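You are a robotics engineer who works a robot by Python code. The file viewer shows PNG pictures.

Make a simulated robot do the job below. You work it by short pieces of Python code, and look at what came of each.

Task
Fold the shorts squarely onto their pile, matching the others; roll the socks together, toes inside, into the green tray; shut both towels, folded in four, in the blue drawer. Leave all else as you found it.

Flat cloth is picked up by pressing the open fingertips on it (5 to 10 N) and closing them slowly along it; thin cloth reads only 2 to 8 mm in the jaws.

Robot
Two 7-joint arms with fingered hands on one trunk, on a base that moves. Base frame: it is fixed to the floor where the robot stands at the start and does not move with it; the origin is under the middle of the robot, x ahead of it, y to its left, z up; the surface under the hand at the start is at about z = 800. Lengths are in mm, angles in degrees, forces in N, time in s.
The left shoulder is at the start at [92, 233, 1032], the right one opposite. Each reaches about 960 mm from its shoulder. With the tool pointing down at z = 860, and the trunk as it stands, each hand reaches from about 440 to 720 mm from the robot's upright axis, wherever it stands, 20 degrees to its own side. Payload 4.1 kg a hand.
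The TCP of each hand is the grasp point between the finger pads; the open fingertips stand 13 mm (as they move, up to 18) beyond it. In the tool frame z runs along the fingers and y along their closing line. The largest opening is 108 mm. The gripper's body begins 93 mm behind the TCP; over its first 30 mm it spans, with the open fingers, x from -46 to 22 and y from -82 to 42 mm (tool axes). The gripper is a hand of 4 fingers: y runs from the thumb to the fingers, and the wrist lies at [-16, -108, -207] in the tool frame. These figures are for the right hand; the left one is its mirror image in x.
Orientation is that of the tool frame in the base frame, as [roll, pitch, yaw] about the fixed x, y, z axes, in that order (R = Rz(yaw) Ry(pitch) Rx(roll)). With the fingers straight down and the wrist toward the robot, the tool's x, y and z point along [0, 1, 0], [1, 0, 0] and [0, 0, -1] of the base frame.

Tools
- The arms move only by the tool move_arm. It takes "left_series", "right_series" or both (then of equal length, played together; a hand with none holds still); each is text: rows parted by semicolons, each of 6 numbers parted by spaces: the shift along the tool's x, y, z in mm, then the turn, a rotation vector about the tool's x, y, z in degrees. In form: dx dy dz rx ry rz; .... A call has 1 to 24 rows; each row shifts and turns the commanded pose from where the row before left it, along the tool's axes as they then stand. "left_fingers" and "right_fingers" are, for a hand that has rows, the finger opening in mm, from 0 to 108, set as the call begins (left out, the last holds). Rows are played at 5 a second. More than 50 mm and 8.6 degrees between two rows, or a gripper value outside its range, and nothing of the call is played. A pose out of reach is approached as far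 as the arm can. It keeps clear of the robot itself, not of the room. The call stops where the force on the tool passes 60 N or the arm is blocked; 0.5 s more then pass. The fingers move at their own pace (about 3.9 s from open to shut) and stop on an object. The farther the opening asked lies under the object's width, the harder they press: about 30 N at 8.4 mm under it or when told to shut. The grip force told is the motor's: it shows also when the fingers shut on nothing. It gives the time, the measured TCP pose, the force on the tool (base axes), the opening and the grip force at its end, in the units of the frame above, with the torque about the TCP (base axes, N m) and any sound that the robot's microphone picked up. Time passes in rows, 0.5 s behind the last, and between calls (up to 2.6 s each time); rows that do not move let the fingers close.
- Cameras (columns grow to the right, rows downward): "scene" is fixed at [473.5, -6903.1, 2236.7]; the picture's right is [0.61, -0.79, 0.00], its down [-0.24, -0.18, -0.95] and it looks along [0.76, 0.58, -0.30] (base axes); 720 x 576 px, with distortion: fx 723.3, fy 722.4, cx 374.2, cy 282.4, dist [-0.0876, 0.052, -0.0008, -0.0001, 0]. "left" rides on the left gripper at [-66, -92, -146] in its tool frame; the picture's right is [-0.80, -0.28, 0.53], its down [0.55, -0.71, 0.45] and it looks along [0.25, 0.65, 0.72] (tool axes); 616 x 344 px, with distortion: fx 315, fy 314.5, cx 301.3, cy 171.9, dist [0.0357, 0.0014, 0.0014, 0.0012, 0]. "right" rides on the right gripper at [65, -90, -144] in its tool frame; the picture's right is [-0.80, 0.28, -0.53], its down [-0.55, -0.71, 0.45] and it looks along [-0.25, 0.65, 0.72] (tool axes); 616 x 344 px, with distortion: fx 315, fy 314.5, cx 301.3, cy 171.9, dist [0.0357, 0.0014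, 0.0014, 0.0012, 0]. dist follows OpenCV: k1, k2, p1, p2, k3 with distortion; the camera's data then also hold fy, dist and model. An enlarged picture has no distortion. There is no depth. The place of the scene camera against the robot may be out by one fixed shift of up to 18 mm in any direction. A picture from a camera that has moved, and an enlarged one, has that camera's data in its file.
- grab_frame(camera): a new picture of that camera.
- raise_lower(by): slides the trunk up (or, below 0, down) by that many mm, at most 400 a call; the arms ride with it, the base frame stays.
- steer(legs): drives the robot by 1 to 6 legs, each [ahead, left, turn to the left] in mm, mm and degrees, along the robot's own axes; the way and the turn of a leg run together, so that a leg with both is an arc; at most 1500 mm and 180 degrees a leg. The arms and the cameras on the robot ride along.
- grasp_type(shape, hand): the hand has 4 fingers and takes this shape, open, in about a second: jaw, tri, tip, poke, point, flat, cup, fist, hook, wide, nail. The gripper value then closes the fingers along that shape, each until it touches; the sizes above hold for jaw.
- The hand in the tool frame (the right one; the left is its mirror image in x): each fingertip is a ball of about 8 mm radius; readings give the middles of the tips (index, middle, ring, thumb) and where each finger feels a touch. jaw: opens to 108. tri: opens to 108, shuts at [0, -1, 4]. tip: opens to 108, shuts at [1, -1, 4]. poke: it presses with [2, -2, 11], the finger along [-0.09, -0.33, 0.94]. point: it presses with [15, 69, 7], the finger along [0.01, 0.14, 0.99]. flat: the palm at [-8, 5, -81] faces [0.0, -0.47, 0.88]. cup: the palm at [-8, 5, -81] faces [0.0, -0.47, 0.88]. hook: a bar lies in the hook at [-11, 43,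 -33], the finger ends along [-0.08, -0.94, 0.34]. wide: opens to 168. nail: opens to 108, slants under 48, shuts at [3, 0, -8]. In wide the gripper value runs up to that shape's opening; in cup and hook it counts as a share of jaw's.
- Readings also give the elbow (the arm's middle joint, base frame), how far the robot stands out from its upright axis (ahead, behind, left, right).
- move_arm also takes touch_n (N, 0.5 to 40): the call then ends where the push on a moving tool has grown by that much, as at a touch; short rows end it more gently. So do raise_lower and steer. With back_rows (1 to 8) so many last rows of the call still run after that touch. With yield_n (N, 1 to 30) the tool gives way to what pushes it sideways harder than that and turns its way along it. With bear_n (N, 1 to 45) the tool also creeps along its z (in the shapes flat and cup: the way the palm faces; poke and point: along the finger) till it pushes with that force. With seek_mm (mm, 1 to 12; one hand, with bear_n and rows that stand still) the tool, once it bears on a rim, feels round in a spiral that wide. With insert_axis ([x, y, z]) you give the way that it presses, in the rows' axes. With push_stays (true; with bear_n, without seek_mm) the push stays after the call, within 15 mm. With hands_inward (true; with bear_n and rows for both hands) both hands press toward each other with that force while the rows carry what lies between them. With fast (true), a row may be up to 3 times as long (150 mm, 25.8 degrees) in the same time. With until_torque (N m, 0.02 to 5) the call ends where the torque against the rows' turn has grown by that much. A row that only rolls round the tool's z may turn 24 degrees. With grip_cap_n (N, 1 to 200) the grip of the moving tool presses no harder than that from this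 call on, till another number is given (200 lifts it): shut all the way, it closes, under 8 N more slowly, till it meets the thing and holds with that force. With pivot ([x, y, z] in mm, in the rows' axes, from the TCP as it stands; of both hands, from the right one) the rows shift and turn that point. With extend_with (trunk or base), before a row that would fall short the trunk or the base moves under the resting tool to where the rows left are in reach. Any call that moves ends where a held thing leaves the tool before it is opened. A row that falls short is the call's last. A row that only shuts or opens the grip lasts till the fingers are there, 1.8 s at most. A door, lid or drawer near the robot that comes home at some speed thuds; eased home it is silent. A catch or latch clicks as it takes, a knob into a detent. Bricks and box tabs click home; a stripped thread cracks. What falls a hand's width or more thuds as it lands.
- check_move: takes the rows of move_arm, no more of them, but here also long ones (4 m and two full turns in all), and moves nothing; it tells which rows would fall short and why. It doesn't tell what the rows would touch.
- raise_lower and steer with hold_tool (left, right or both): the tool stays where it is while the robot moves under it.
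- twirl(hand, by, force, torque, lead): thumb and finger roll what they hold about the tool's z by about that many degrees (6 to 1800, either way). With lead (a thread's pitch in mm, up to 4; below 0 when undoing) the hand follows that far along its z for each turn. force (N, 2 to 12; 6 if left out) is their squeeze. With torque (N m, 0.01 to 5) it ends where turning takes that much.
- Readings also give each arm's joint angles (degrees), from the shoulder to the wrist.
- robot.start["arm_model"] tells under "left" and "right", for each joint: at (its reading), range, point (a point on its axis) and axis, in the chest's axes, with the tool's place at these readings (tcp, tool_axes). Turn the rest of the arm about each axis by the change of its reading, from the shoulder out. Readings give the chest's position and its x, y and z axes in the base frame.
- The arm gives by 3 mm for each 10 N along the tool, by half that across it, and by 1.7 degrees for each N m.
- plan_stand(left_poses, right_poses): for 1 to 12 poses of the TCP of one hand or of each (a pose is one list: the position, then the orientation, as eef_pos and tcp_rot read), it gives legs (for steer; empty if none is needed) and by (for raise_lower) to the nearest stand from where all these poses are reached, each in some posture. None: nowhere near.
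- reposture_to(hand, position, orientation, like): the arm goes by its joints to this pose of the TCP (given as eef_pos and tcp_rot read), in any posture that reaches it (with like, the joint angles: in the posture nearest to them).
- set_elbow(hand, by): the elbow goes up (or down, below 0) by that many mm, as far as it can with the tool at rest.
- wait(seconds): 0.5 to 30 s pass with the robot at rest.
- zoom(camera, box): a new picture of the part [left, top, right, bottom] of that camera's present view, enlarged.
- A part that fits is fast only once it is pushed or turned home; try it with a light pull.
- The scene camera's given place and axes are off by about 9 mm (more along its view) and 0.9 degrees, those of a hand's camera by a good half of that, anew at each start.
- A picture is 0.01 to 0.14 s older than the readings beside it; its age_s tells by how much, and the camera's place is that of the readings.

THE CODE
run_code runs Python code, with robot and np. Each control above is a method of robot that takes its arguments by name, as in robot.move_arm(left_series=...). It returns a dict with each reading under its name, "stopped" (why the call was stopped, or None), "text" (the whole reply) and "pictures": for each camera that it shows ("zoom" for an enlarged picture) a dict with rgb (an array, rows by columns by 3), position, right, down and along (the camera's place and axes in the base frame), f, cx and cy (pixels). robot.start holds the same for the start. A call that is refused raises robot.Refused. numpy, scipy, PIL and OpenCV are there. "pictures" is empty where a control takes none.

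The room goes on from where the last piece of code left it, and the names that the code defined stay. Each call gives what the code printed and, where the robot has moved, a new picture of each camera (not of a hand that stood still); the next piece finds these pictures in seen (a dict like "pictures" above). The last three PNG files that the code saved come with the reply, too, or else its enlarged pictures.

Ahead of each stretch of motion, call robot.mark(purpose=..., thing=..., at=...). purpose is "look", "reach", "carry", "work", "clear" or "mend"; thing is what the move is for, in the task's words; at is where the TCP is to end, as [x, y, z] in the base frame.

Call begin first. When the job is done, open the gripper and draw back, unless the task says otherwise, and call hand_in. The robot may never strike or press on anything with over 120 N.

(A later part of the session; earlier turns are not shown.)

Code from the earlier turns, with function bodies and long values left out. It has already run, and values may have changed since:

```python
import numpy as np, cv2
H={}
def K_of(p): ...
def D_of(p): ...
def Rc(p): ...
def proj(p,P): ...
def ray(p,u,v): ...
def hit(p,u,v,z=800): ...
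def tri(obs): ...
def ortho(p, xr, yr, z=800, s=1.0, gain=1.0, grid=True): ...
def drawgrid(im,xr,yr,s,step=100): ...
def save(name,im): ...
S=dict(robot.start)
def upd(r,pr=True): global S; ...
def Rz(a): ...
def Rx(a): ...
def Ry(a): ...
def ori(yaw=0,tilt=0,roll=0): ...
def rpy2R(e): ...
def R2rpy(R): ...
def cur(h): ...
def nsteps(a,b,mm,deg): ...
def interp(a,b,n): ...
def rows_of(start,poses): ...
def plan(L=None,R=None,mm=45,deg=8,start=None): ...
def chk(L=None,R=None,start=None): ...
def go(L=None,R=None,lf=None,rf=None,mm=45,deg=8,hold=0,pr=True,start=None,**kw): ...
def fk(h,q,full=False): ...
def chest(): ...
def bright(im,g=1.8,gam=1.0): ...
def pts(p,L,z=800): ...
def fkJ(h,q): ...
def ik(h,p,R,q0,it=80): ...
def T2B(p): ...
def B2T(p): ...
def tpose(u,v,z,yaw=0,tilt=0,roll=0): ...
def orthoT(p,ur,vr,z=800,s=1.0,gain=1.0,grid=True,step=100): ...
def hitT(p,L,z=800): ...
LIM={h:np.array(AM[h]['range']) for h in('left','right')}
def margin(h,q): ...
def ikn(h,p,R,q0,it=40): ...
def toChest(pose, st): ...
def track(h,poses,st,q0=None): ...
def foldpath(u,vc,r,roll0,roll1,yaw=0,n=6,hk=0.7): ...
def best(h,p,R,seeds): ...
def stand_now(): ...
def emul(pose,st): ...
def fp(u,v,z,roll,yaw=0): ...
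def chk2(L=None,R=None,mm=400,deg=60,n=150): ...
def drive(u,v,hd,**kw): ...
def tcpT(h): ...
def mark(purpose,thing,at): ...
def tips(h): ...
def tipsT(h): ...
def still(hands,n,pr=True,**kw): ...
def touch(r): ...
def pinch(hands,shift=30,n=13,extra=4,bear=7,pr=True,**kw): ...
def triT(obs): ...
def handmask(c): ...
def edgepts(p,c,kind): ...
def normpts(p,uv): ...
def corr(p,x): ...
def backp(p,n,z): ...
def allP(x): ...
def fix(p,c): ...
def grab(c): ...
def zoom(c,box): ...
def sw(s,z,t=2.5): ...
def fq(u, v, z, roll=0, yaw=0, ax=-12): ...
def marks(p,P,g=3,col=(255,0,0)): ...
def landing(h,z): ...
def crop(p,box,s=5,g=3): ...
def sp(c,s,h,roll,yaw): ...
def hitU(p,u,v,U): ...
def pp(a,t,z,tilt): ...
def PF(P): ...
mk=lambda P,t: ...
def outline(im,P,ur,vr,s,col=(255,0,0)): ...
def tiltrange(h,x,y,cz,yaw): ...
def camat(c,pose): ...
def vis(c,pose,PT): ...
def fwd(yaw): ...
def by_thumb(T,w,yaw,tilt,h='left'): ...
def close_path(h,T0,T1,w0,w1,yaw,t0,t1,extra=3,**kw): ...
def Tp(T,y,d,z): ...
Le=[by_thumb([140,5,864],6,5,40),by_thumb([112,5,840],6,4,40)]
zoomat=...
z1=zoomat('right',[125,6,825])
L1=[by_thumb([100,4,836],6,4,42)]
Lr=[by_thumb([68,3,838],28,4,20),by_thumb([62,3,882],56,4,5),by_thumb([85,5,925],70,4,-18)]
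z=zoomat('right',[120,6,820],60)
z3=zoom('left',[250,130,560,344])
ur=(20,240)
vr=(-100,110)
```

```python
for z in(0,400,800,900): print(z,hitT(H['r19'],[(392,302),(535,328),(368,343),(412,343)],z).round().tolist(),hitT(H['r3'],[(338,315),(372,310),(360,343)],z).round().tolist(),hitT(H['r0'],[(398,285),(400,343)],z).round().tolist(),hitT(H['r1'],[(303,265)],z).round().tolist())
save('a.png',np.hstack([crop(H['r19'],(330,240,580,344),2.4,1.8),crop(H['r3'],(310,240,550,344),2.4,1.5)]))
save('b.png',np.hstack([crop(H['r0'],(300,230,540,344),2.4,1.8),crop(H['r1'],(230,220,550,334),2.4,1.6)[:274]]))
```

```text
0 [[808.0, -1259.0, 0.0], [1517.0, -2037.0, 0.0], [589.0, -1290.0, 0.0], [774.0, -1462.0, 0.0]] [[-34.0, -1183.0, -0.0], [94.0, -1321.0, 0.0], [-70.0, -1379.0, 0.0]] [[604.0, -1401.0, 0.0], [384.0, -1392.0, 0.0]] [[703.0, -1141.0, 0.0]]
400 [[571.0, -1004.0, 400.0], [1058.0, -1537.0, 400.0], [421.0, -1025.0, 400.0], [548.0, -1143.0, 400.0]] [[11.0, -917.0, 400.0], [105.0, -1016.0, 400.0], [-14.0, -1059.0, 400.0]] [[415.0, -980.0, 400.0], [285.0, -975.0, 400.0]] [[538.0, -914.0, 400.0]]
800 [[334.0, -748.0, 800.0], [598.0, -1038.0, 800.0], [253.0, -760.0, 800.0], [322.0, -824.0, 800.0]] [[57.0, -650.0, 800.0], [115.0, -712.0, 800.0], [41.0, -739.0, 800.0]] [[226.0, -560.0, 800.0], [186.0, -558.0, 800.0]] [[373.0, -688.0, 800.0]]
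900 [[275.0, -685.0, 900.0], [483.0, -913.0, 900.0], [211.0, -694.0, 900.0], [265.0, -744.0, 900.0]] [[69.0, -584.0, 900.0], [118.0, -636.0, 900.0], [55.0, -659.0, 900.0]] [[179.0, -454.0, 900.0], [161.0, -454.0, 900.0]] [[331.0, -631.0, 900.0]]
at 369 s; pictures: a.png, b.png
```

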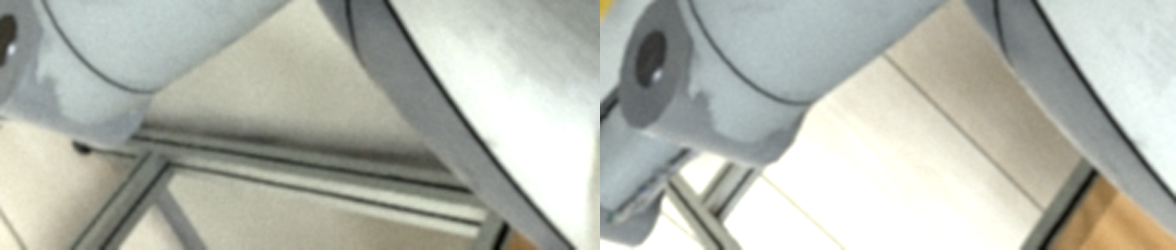

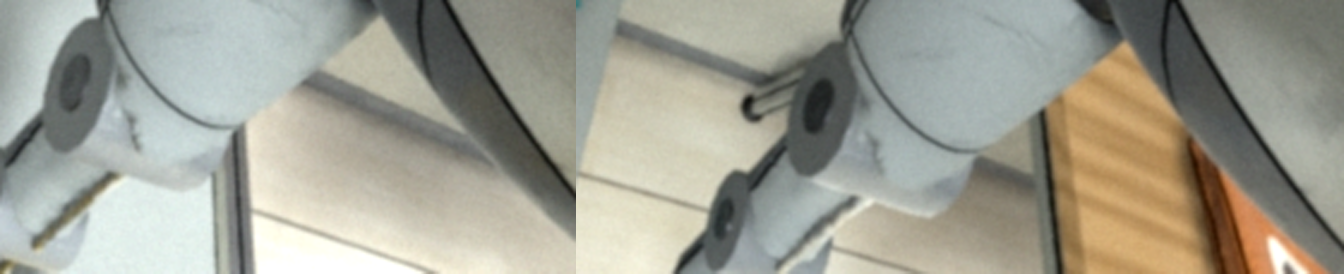

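```python
y=12; T=np.array([117,10.])
Ls=[by_thumb([*T,880],54,y,-20),by_thumb([*T,832],54,y,-20)]
Lm=[by_thumb([108,9,858],8,12,-10),by_thumb([100,8,900],8,12,10),by_thumb([150,10,990],8,12,12)]
sT=(-185,-200,-18,1221)
Lt=[by_thumb([640,-378,975],8,10,12),by_thumb([632,-378,893],8,10,22),by_thumb([600,-380,868],8,10,32),by_thumb([570,-382,844],8,10,34),by_thumb([540,-384,850],30,10,15),by_thumb([545,-384,930],50,10,0)]
r=chk2(Ls+[by_thumb([*T,830],8,y,-35)]+Lm+[emul(p,sT) for p in Lt],n=200)
if 'every row is in reach' in r['text']:
    mark('reach','the socks',Ls[-1][0])
    r=go(Ls,lf=54,mm=[25,9],pr=False)
    print(tipsT('left'),S['left_contact_force'])
    z1=zoom('left',[230,130,480,344])
    r=close_path('left',[*T,832],[*T,830],54,10,y,-20,-35,grip_cap_n=14)
    print(tipsT('left'))
    mark('carry','the socks',Lm[-1][0])
    r=go(Lm[:2],mm=8,deg=6)
    z=zoomat('right',[105,8,860],75); z2=zoom('left',[230,130,480,344]); save('a.png',np.vstack([bright(z1['rgb'],2.8),bright(z['rgb'],2.2),bright(z2['rgb'],2.8)]))
```

```text
12 rows: every row is in reach
[[182.3  13.3 808.7]
 [180.1  31.9 808.9]
 [177.1  49.5 812.5]
 [116.9  11.1 834.1]] [0.2, -0.1, 2.8]
t 374.4 stopped None
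  left [310.6, 35.8, 825.8] [-144.8, -0.2, 112.9] F [0.6, 0.2, -0.2] w 0.0 gf 13.6 J [90.3, 53.3, -121.1, 92.9, -81.1, 45.0, -99.1]
  right [135.6, -398.1, 1069.9] [157.9, -0.2, 122.6] F [0.3, -0.2, 2.9] w 30.8 gf 0.0 J [94.8, 115.0, -110.0, 141.0, -96.0, 10.1, -172.7]
[[131.8   1.3 819.5]
 [129.1  21.5 818.7]
 [123.4  38.  824.8]
 [111.6   8.5 833.8]]
t 377.2 stopped None
  left [293.7, 29.0, 905.1] [170.3, 0.1, 113.0] F [-0.2, 0.0, -1.6] w 0.0 gf 14.0 J [104.1, 40.6, -121.5, 125.5, -131.6, 81.6, -31.7]
  right [135.6, -398.7, 1069.9] [157.8, -0.2, 122.6] F [0.9, 0.2, 2.0] w 30.8 gf 0.1 J [94.9, 114.9, -110.0, 141.0, -96.4, 10.2, -172.2]
at 378 s; pictures: scene, left, a.png
```

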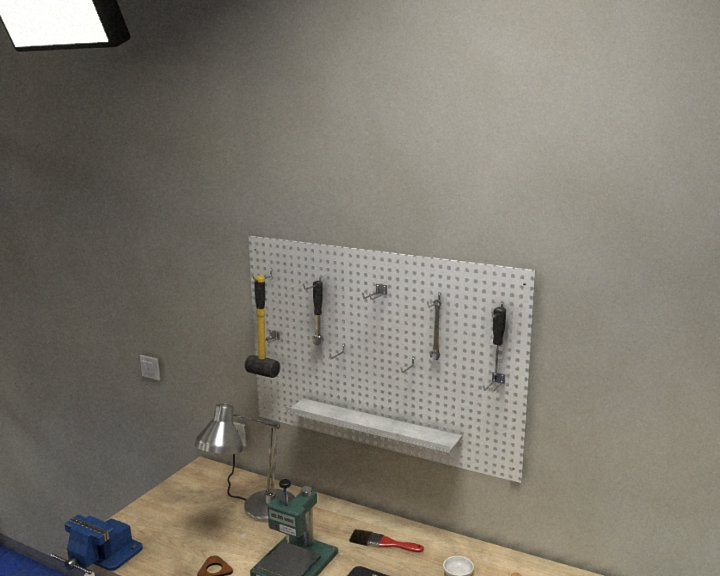

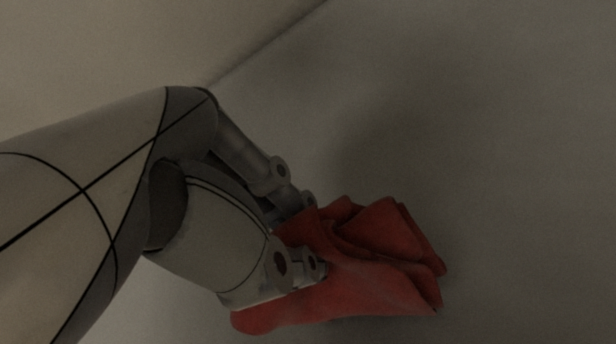

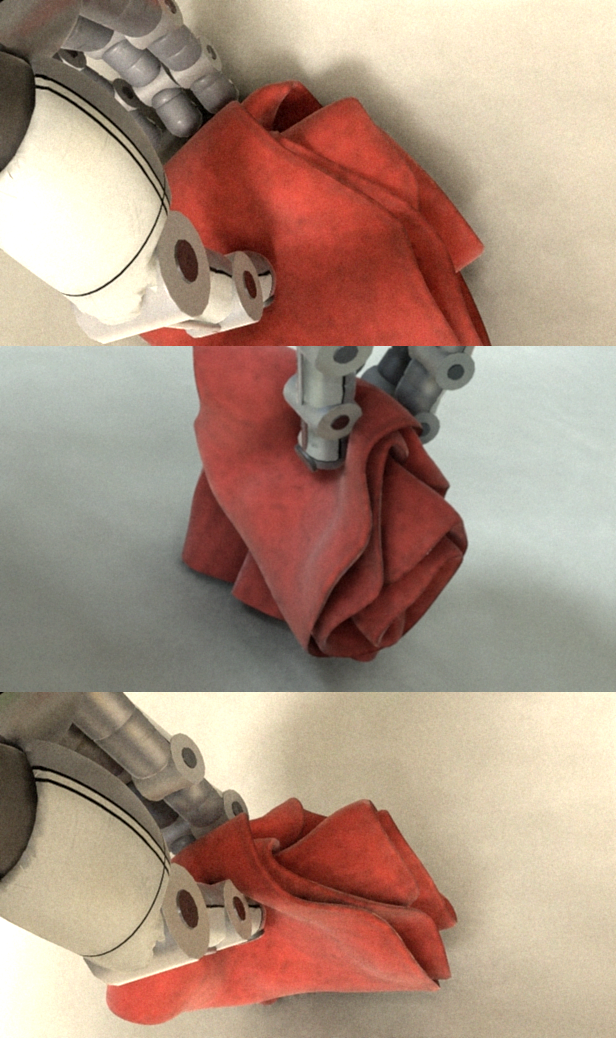

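```python
r=go(Lm[2:],mm=14,pr=False)
z1=zoom('left',[230,130,520,344])
mark('carry','the socks',Lt[0][0])
r=drive(-185,-200,-18)
print(tcpT('left'),tcpT('right'))
z2=zoom('left',[230,130,520,344]); save('a.png',np.vstack([bright(z1['rgb'],2.8),bright(z2['rgb'],2.8)]))
```

```text
drive None [-180.1 -203.7  -17.7 1220.5]
[ 416.1 -172.2  996.2] [ 132.  -565.9 1070. ]
at 385 s; pictures: scene, right, left, a.png
```

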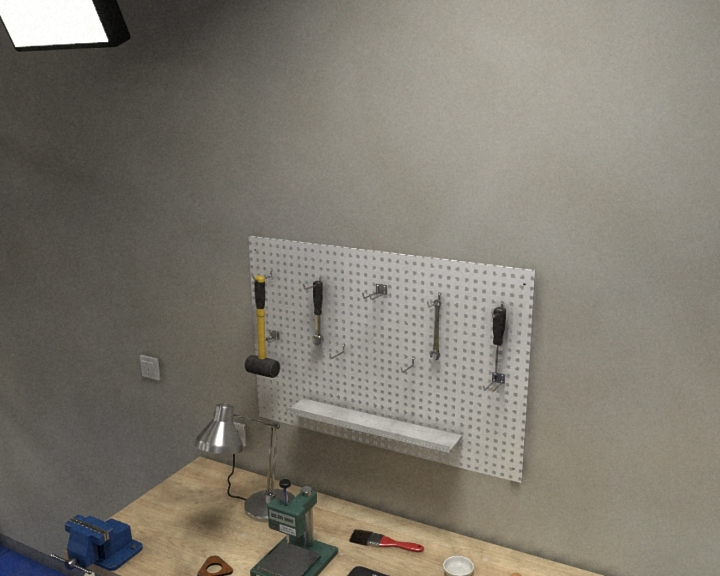

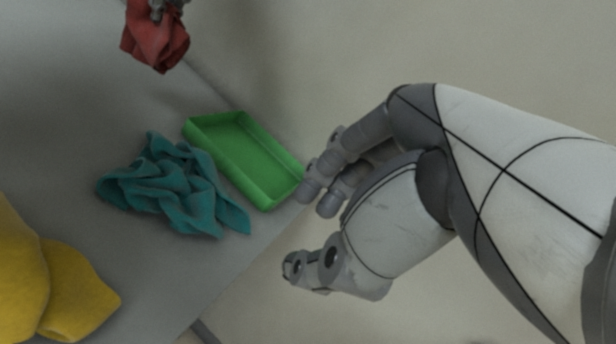

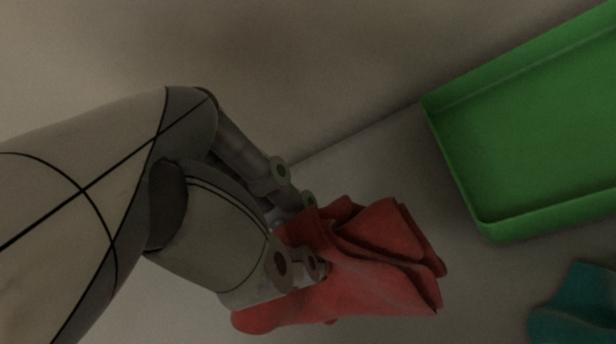

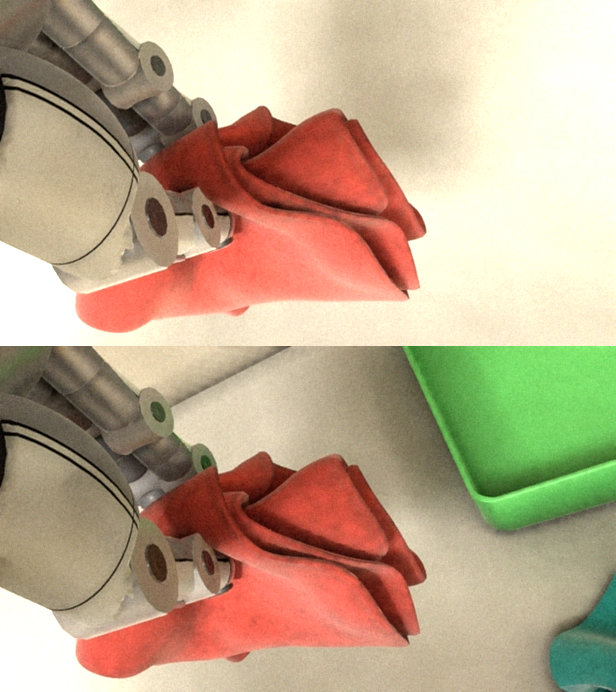

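```python
H['r23']=grab('right')
Lt=[by_thumb([640,-384,975],8,10,14),by_thumb([636,-384,897],8,10,24),by_thumb([604,-386,872],8,10,33),by_thumb([565,-388,846],8,10,36)]
Lr=[by_thumb([535,-392,852],30,10,16),by_thumb([535,-392,900],54,10,2),by_thumb([560,-350,980],54,8,-18)]
r=chk2(Lt+Lr,n=200)
if 'every row is in reach' in r['text']:
    mark('carry','the socks',Lt[-1][0])
    r=go(Lt,mm=[25,14,7,7],deg=5)
    z=zoomat('right',[590,-385,830],70); z2=zoom('left',[230,130,520,344]); save('a.png',np.vstack([bright(z['rgb'],2.3),bright(z2['rgb'],3)]))
```

```text
7 rows: every row is in reach
t 388.5 stopped None
  left [896.5, -253.7, 942.4] [161.0, -0.2, 111.1] F [-0.1, -0.7, -0.1] w 0.0 gf 13.9 J [98.8, 18.6, -115.7, 51.0, -117.4, 58.9, -78.8]
  right [424.1, -531.1, 1069.9] [157.9, -0.2, 122.8] F [1.6, -1.0, 1.0] w 30.8 gf 0.2 J [95.0, 115.1, -109.8, 141.2, -95.7, 10.4, -172.8]
t 392.5 stopped None
  left [822.8, -272.4, 855.3] [144.0, -0.1, 110.9] F [0.3, -1.2, -0.2] w 0.0 gf 14.5 J [94.0, 7.3, -124.1, 62.6, -138.0, 76.8, -47.8]
  right [423.9, -531.1, 1070.1] [157.8, -0.2, 122.9] F [2.2, -0.7, 1.3] w 30.8 gf 0.1 J [95.0, 115.1, -109.8, 141.1, -95.7, 10.5, -172.8]
at 393 s; pictures: scene, left, a.png
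```

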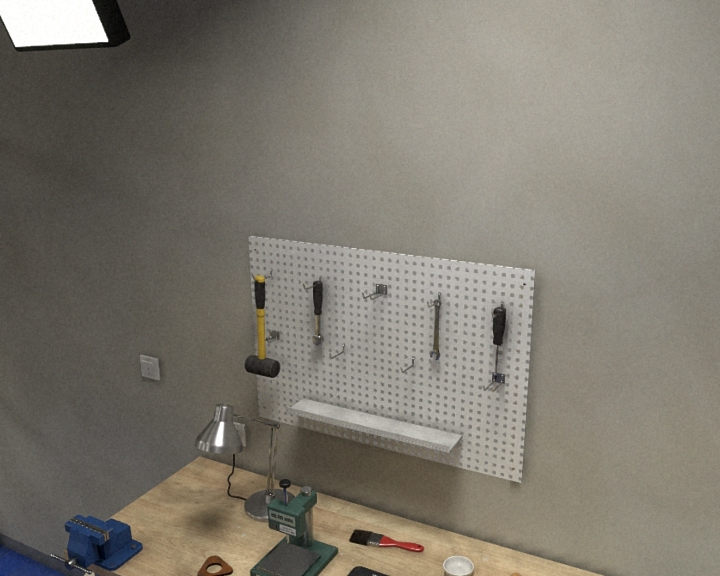

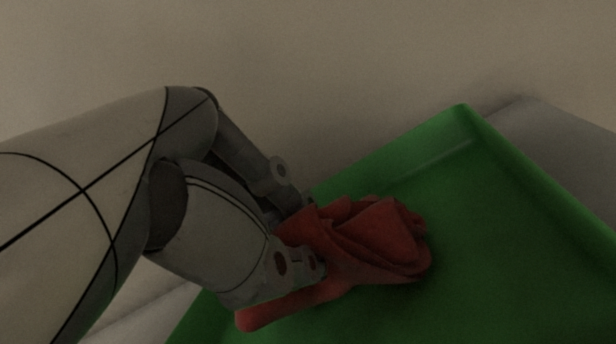

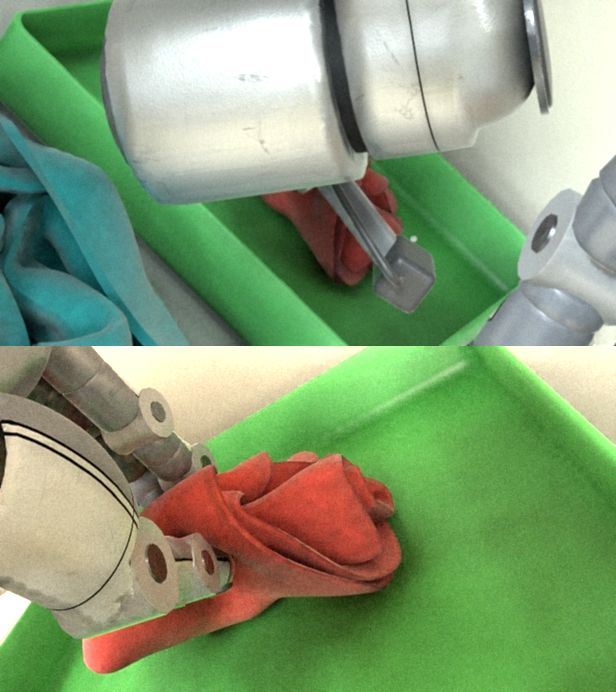

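```python
L1=[by_thumb([553,-389,832],8,10,40)]
Lr=[by_thumb([524,-393,840],30,10,18),by_thumb([524,-393,895],54,10,2),by_thumb([545,-330,990],54,8,-18)]
r=chk2(L1+Lr,n=200)
r=go(L1,mm=5,deg=4,pr=False)
mark('clear','the socks',Lr[-1][0])
r=go(Lr,lf=54,mm=[5,12,22],deg=5)
z=zoomat('right',[590,-385,825],50); z2=zoomat('left',[590,-385,825],110); save('a.png',np.vstack([bright(z['rgb'],2.3),bright(z2['rgb'],3)]))
```

```text
4 rows: every row is in reach
t 397.4 stopped None
  left [817.5, -210.6, 982.5] [-162.1, 0.1, 108.7] F [0.4, -0.1, -2.0] w 53.8 gf 0.1 J [94.4, 35.7, -97.8, 53.5, -85.9, 68.0, -116.5]
  right [424.1, -530.2, 1069.9] [157.9, -0.2, 122.9] F [1.3, 0.4, 1.2] w 30.8 gf 0.1 J [94.9, 115.2, -109.9, 141.1, -95.4, 10.3, -173.2]
at 397 s; pictures: scene, left, a.png
```

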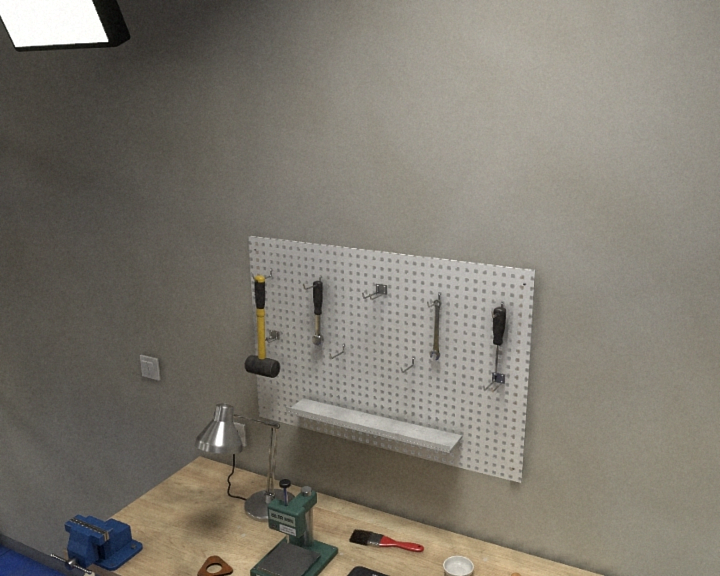

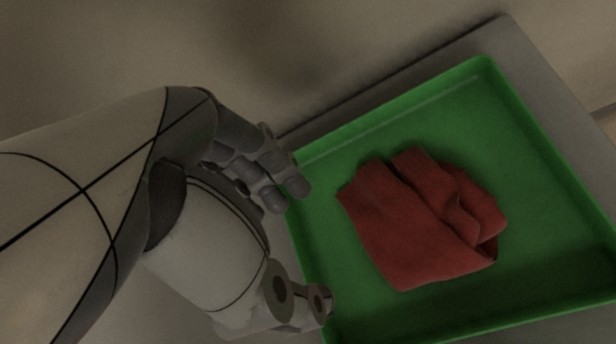

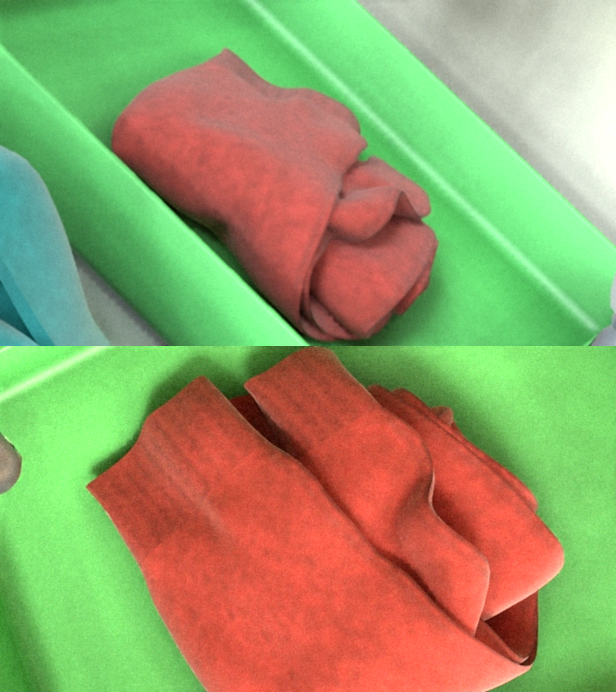

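```python
H['l24']=grab('left'); z2=zoom('left',[310,130,540,310])
ur=(480,700); vr=(-500,-280)
save('b.png',np.hstack([orthoT(z2,ur,vr,z=825,s=2.5,gain=3,step=50),orthoT(z,ur,vr,z=825,s=2.5,gain=2.2,step=50)]))
zz=zoom('left',[410,135,530,265]); save('a.png',bright(zz['rgb'],3.4))
triT([(H['l24'],335,195),(z,226,50)]); triT([(H['l24'],506,222),(z,372,335)]); triT([(H['l24'],398,291),(z,114,140)])
```

```text
[ 639.7 -312.3  811.1] [array([ 0.2, -0.1]), array([-0.4, -0.7])]
[ 550.8 -448.4  815.9] [array([ 0.7, -0.5]), array([-1.7, -1.1])]
[ 525.9 -337.5  815.5] [array([ 1.7, -1.2]), array([-4. , -4.3])]
at 397 s; pictures: b.png, a.png
```

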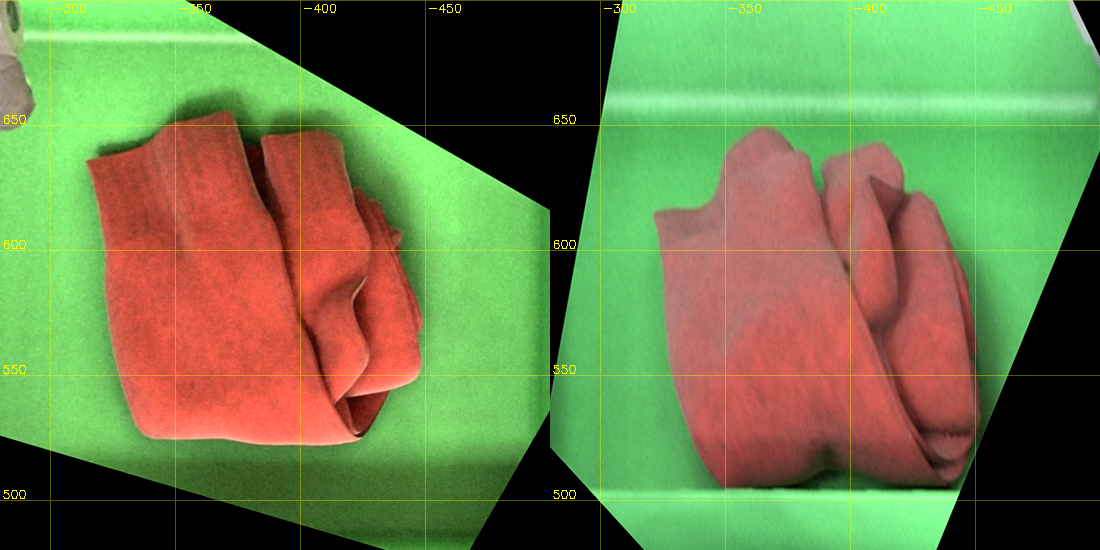

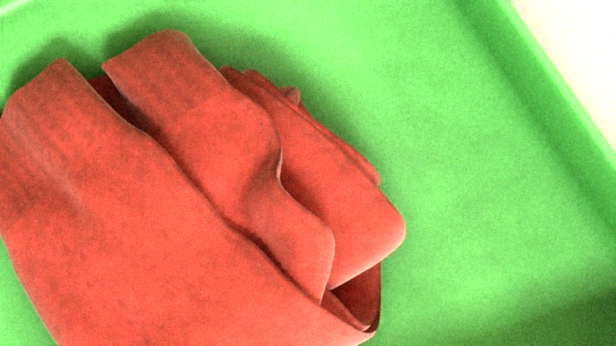

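```python
za=zoom('left',[325,130,455,230]); zb=zoomat('right',[625,-380,830],32)
save('a.png',np.vstack([bright(za['rgb'],3.4),bright(zb['rgb'],2.3)]))
ur=(570,680); vr=(-450,-300)
save('b.png',np.hstack([orthoT(za,ur,vr,z=830,s=4,gain=3.2,step=50),orthoT(zb,ur,vr,z=830,s=4,gain=2.3,step=50)]))
print(B2T(za['position']),B2T(zb['position']))
```

```text
[ 546.05899055 -399.02017668 1150.35023118] [ -35.34938375 -560.02289556 1170.48802587]
at 397 s; pictures: a.png, b.png
```

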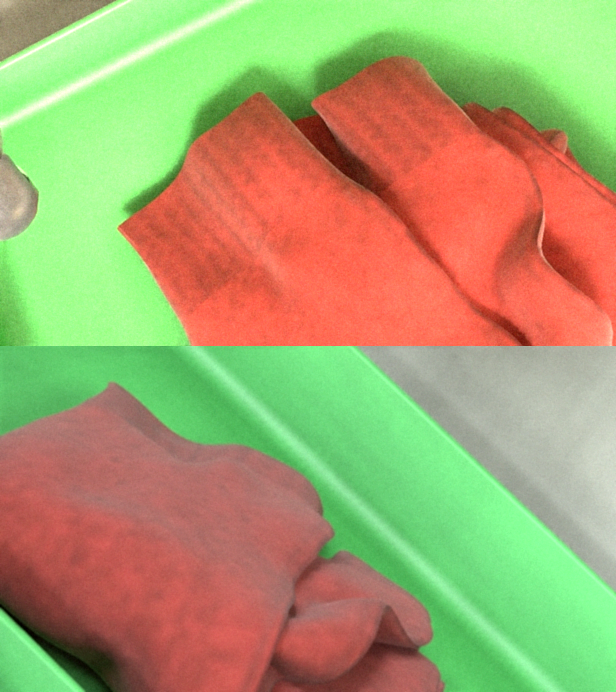

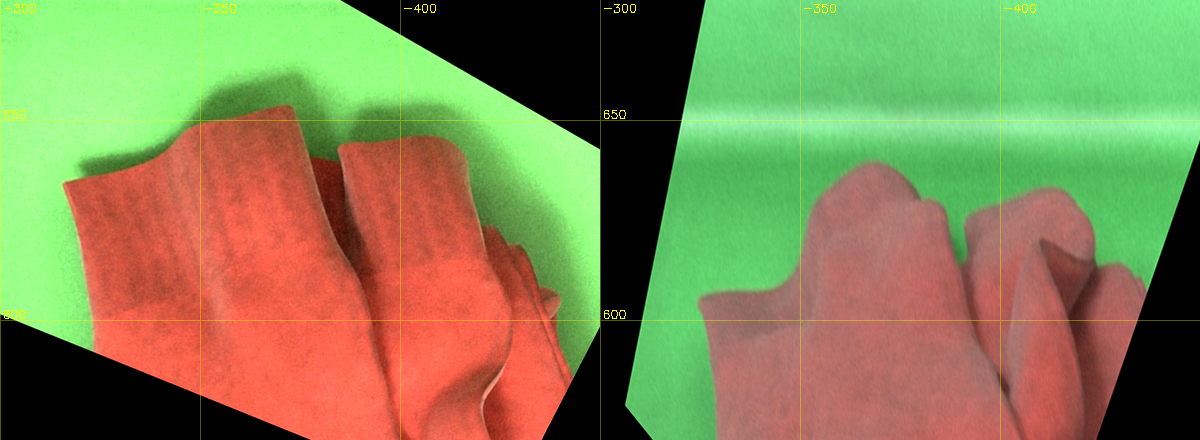

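```python
pl=grab('left'); pr_=grab('right')
H['c2_l0']=pl; H['c2_r0']=pr_
save('a.png',cv2.resize(bright(pl['rgb'],1.8),None,fx=2,fy=2,interpolation=cv2.INTER_CUBIC))
save('b.png',cv2.resize(bright(pr_['rgb'],1.8),None,fx=2,fy=2,interpolation=cv2.INTER_CUBIC))
save('c.png',orthoT(pl,(430,760),(-560,-200),z=820,s=2.5,gain=2.0,step=50))
print(tcpT('left'),tcpT('right'),stand_now())
print(sorted(H.keys()))
```

```text
[ 579.7 -327.2  982.5] [ 132.6 -565.9 1069.9] (np.float64(-180.15201803296443), np.float64(-203.56544500147973), -17.7, 1220.4)
['c2_l0', 'c2_r0', 'handle_z', 'l0', 'l1', 'l10', 'l11', 'l12', 'l13', 'l14', 'l15', 'l16', 'l17', 'l18', 'l2', 'l21', 'l24', 'l3', 'l4', 'l5', 'l6', 'l7', 'l8', 'l9', 'pile_z', 'pile_z2', 'r0', 'r1', 'r12', 'r13', 'r14', 'r15', 'r16', 'r17', 'r18', 'r19', 'r2', 'r20', 'r21', 'r22', 'r23', 'r3', 'r4', 'r5', 'r6', 'r7', 'r8', 'r9', 'yel_z', 'z12l', 'z12r', 'z9a', 'z9b', 'z9c', 'z9d']
at 397 s; pictures: a.png, b.png, c.png
```

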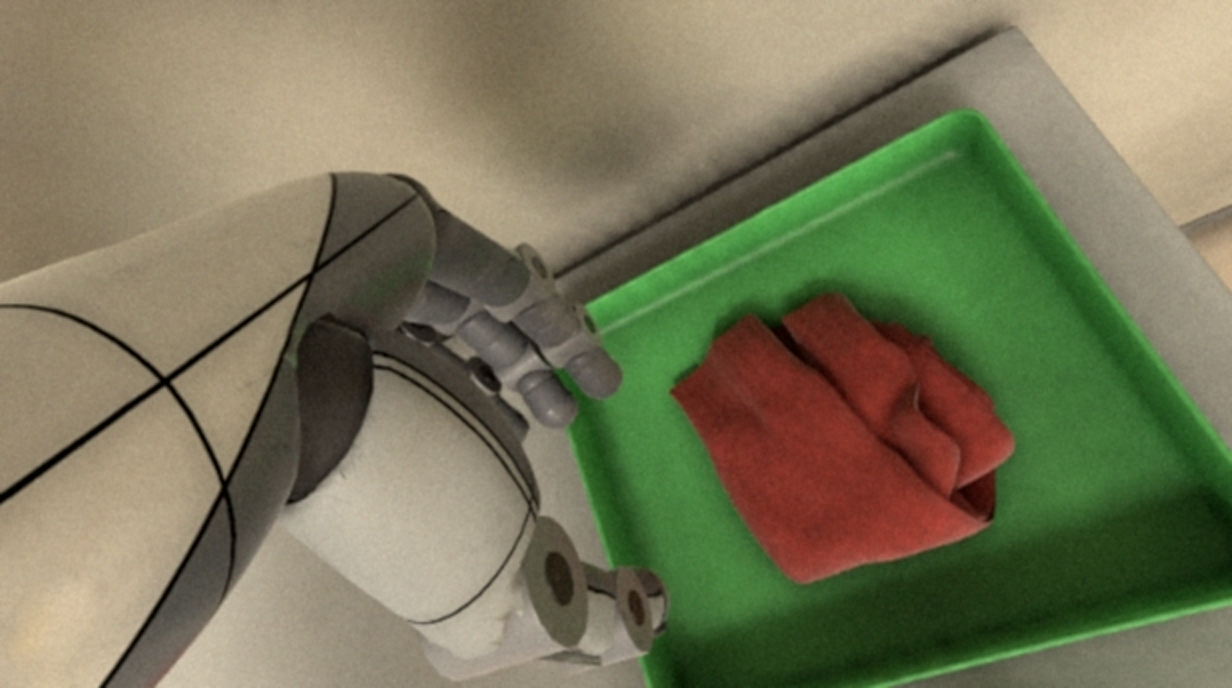

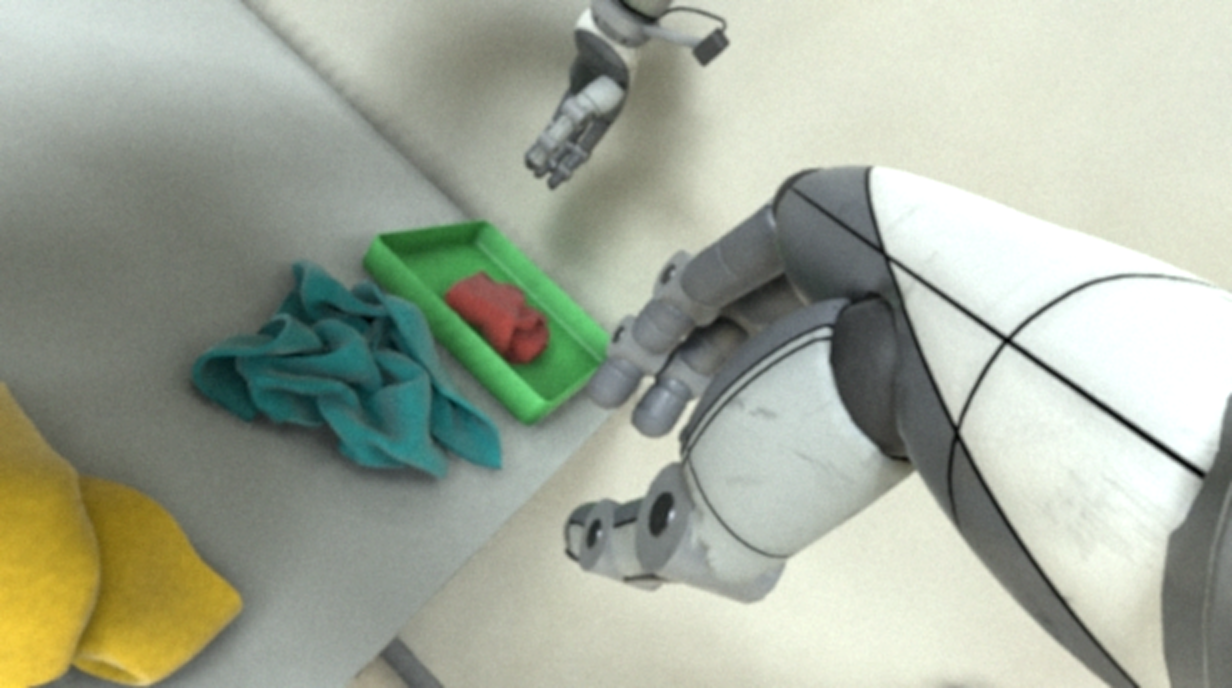

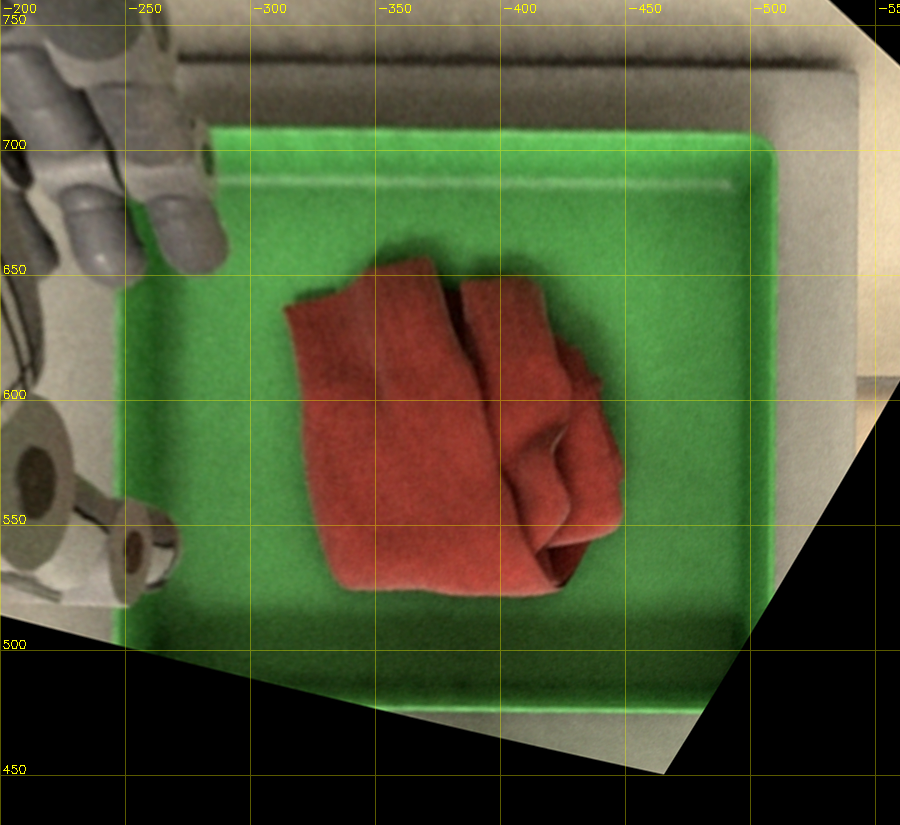

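```python
def sheet(keys,cols=3,g=1.8):
    ims=[]
    for k in keys:
        im=bright(H[k]['rgb'],g); im=cv2.resize(im,(616,344)); cv2.putText(im,k,(5,20),0,0.7,(255,0,0),2); ims.append(im)
    while len(ims)%cols: ims.append(np.zeros_like(ims[0]))
    return np.vstack([np.hstack(ims[i:i+cols]) for i in range(0,len(ims),cols)])
save('a.png',sheet(['l13','l14','l15','l16','l17','l18','l21','l24','r3']))
save('b.png',sheet(['r15','r16','r17','r18','r19','r20','r21','r22','r23']))
```

```text
at 397 s; pictures: a.png, b.png
```

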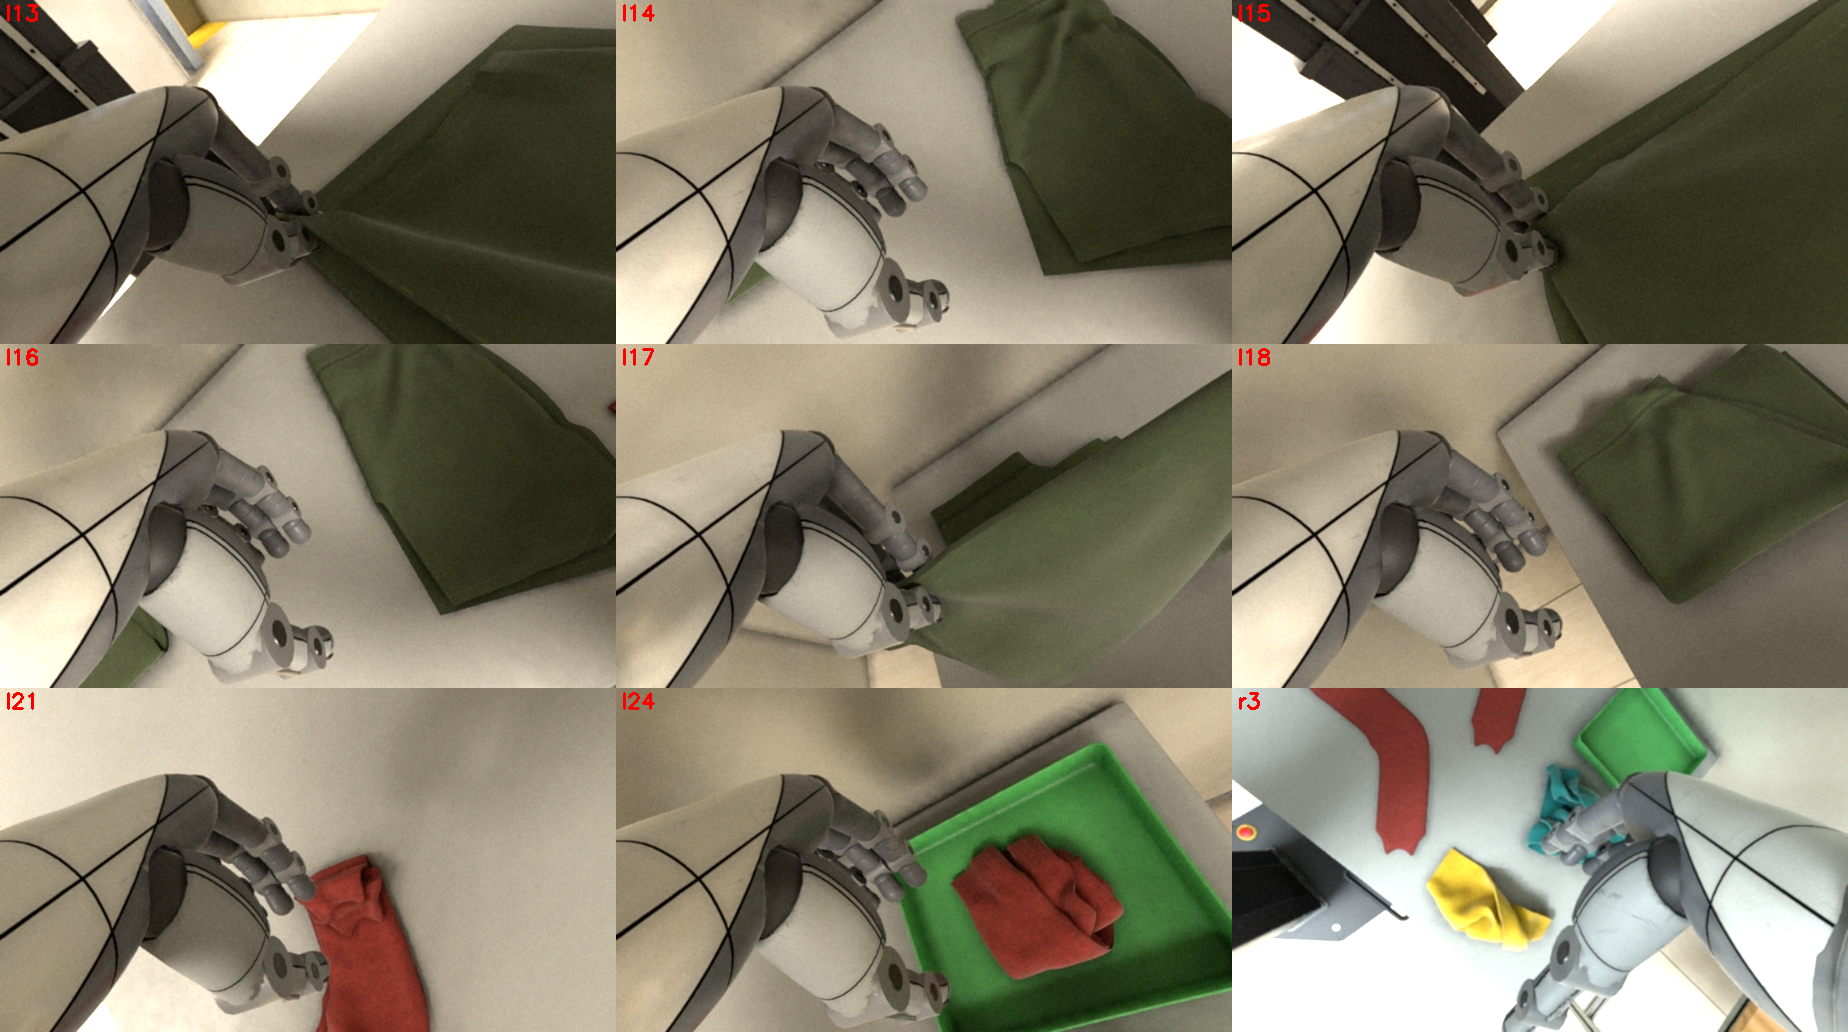

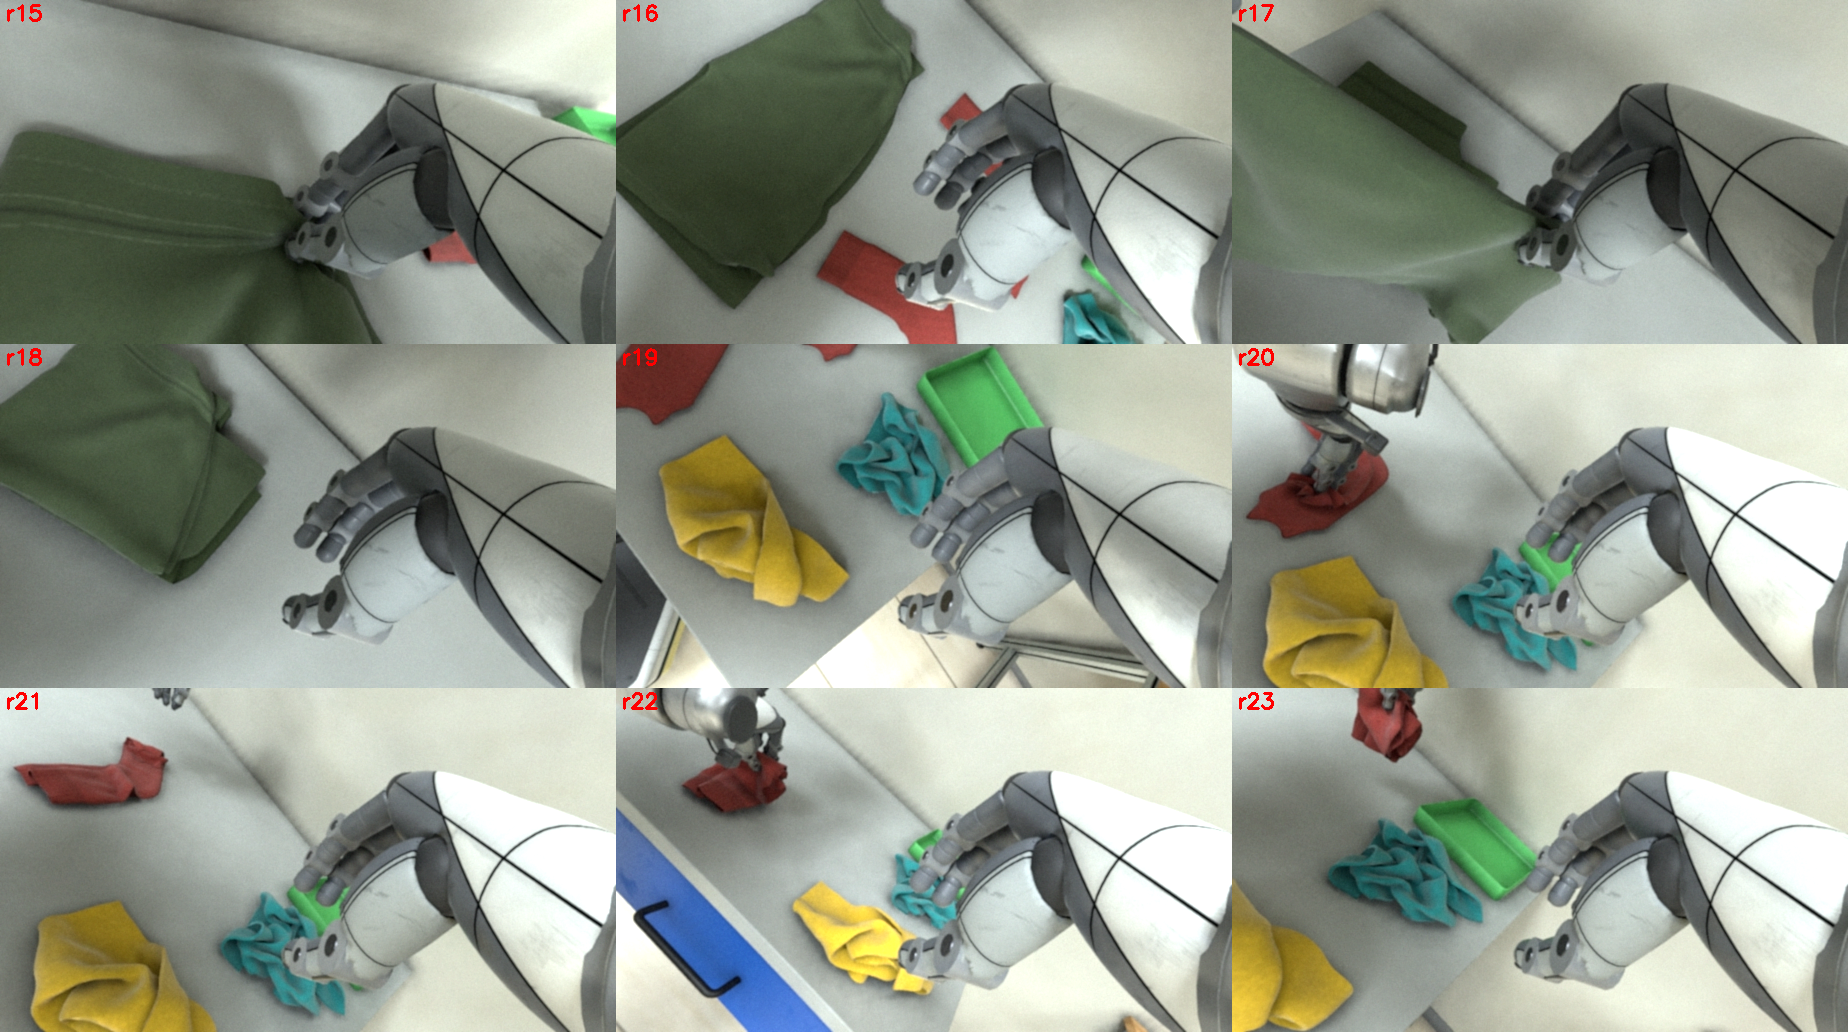

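```python
zl=zoom('left',[325,135,525,300]); zr=zoom('right',[212,125,288,190])
H['wad_zl']=zl; H['wad_zr']=zr
def gam(im,g=2.2,ga=0.7): return bright(im,g,ga)
save('a.png',gam(zl['rgb'],2.2,0.8)); save('b.png',gam(zr['rgb'],1.8,0.8))
print(zl['rgb'].shape,zr['rgb'].shape)
print(S['left_fingertips'],S['left_joint angles'],S['right_joint angles'])
print(LIM)
```

```text
(346, 616, 3) (346, 616, 3)
[[-9.2, 34.8, 5.4], [10.6, 35.3, 5.0], [27.6, 34.9, 0.4], [3.0, -35.6, 3.4]] [94.4, 35.7, -97.8, 53.5, -85.9, 68.0, -116.5] [94.9, 115.2, -109.9, 141.1, -95.4, 10.3, -173.2]
{'left': array([[ -66.,  170.],
       [ -23.,  147.],
       [-147.,  147.],
       [   2.,  144.],
       [-164.,  164.],
       [-115.,  115.],
       [-172.,  172.]]), 'right': array([[ -66.,  170.],
       [ -23.,  147.],
       [-147.,  147.],
       [   2.,  144.],
       [-164.,  164.],
       [-115.,  115.],
       [-172.,  172.]])}
at 397 s; pictures: a.png, b.png
```

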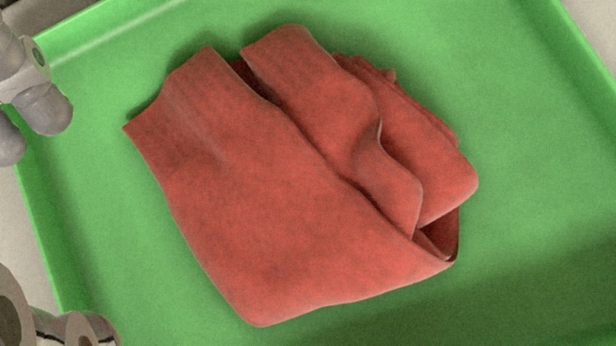

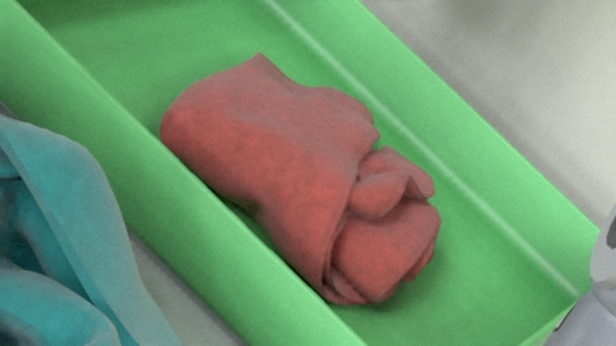

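```python
for nm,a,b in [('c1 left',(123,128),(260,53)),('c1 right',(209,45),(380,133)),('c2 left',(240,53),(385,146)),('c2 right',(305,28),(435,192)),('bump',(381,122),(410,176)),('near right top',(457,258),(327,285))]:
    print(nm,end=' '); triT([(zl,*a),(zr,*b)])
print('camL',B2T(zl['position']).round(0),'camR',B2T(zr['position']).round(0))
print('rim far', hitT(pl,[(294,152),(480,55)],835), 'rim near',hitT(pl,[(450,335),(610,305)],835))
z2=zoom('left',[350,138,460,215]); save('a.png',gam(z2['rgb'],2.6,0.7)); H['wad_z2']=z2
print(S['left_fingertips'])
```

```text
c1 left [ 638.7 -312.6  812.4] [array([ 0.9, -0.6]), array([-0.8, -1. ])]
c1 right [ 659.3 -374.2  814.5] [array([ 3.7, -3. ]), array([-4.1, -3.2])]
c2 left [ 646.6 -384.9  818.1] [array([ 1.2, -0.9]), array([-1.2, -1. ])]
c2 right [ 643.2 -417.6  820.3] [array([ 1.5, -1.3]), array([-1.6, -1.1])]
bump [ 583.6 -421.   849.3] [array([-5.4,  4.5]), array([5.7, 3.2])]
near right top [ 525.8 -429.1  816.9] [array([ 5.9, -4. ]), array([-6., -4.])]
camL [ 546. -399. 1150.] camR [ -35. -560. 1170.]
rim far [[ 700.6 -291.7  835. ]
 [ 697.3 -499.5  835. ]] rim near [[ 483.4 -364.3  835. ]
 [ 476.9 -473.   835. ]]
[[-9.2, 34.8, 5.4], [10.6, 35.3, 5.0], [27.6, 34.9, 0.4], [3.0, -35.6, 3.4]]
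at 397 s; pictures: a.png
```

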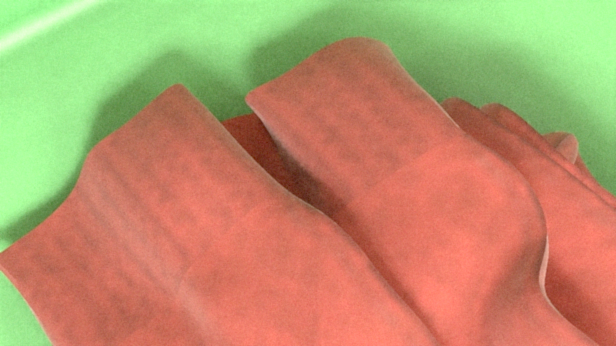

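```python
G=by_thumb([628,-430,820],70,78,0); print(B2T(G[0]))
pre=(G[0]+[0,0,50],G[1])
g=B2T(G[0])
chk2([pre,G,tpose(g[0]-20,g[1],950,78),tpose(560,-370,1130,78),tpose(480,-250,1240,78),tpose(330,-80,1200,78),tpose(400,-60,1050,78),tpose(620,0,830,78)])
```

```text
[ 638.89649791 -388.35547655  823.3       ]
    9 rows: left hand would fall short: row 2, 3, 4, 5 (row 2: joint 4 at its end (1 is at the shoulder); short by 59.0 mm and 30.0 degrees; another posture of th
at 397 s; pictures: scene
```

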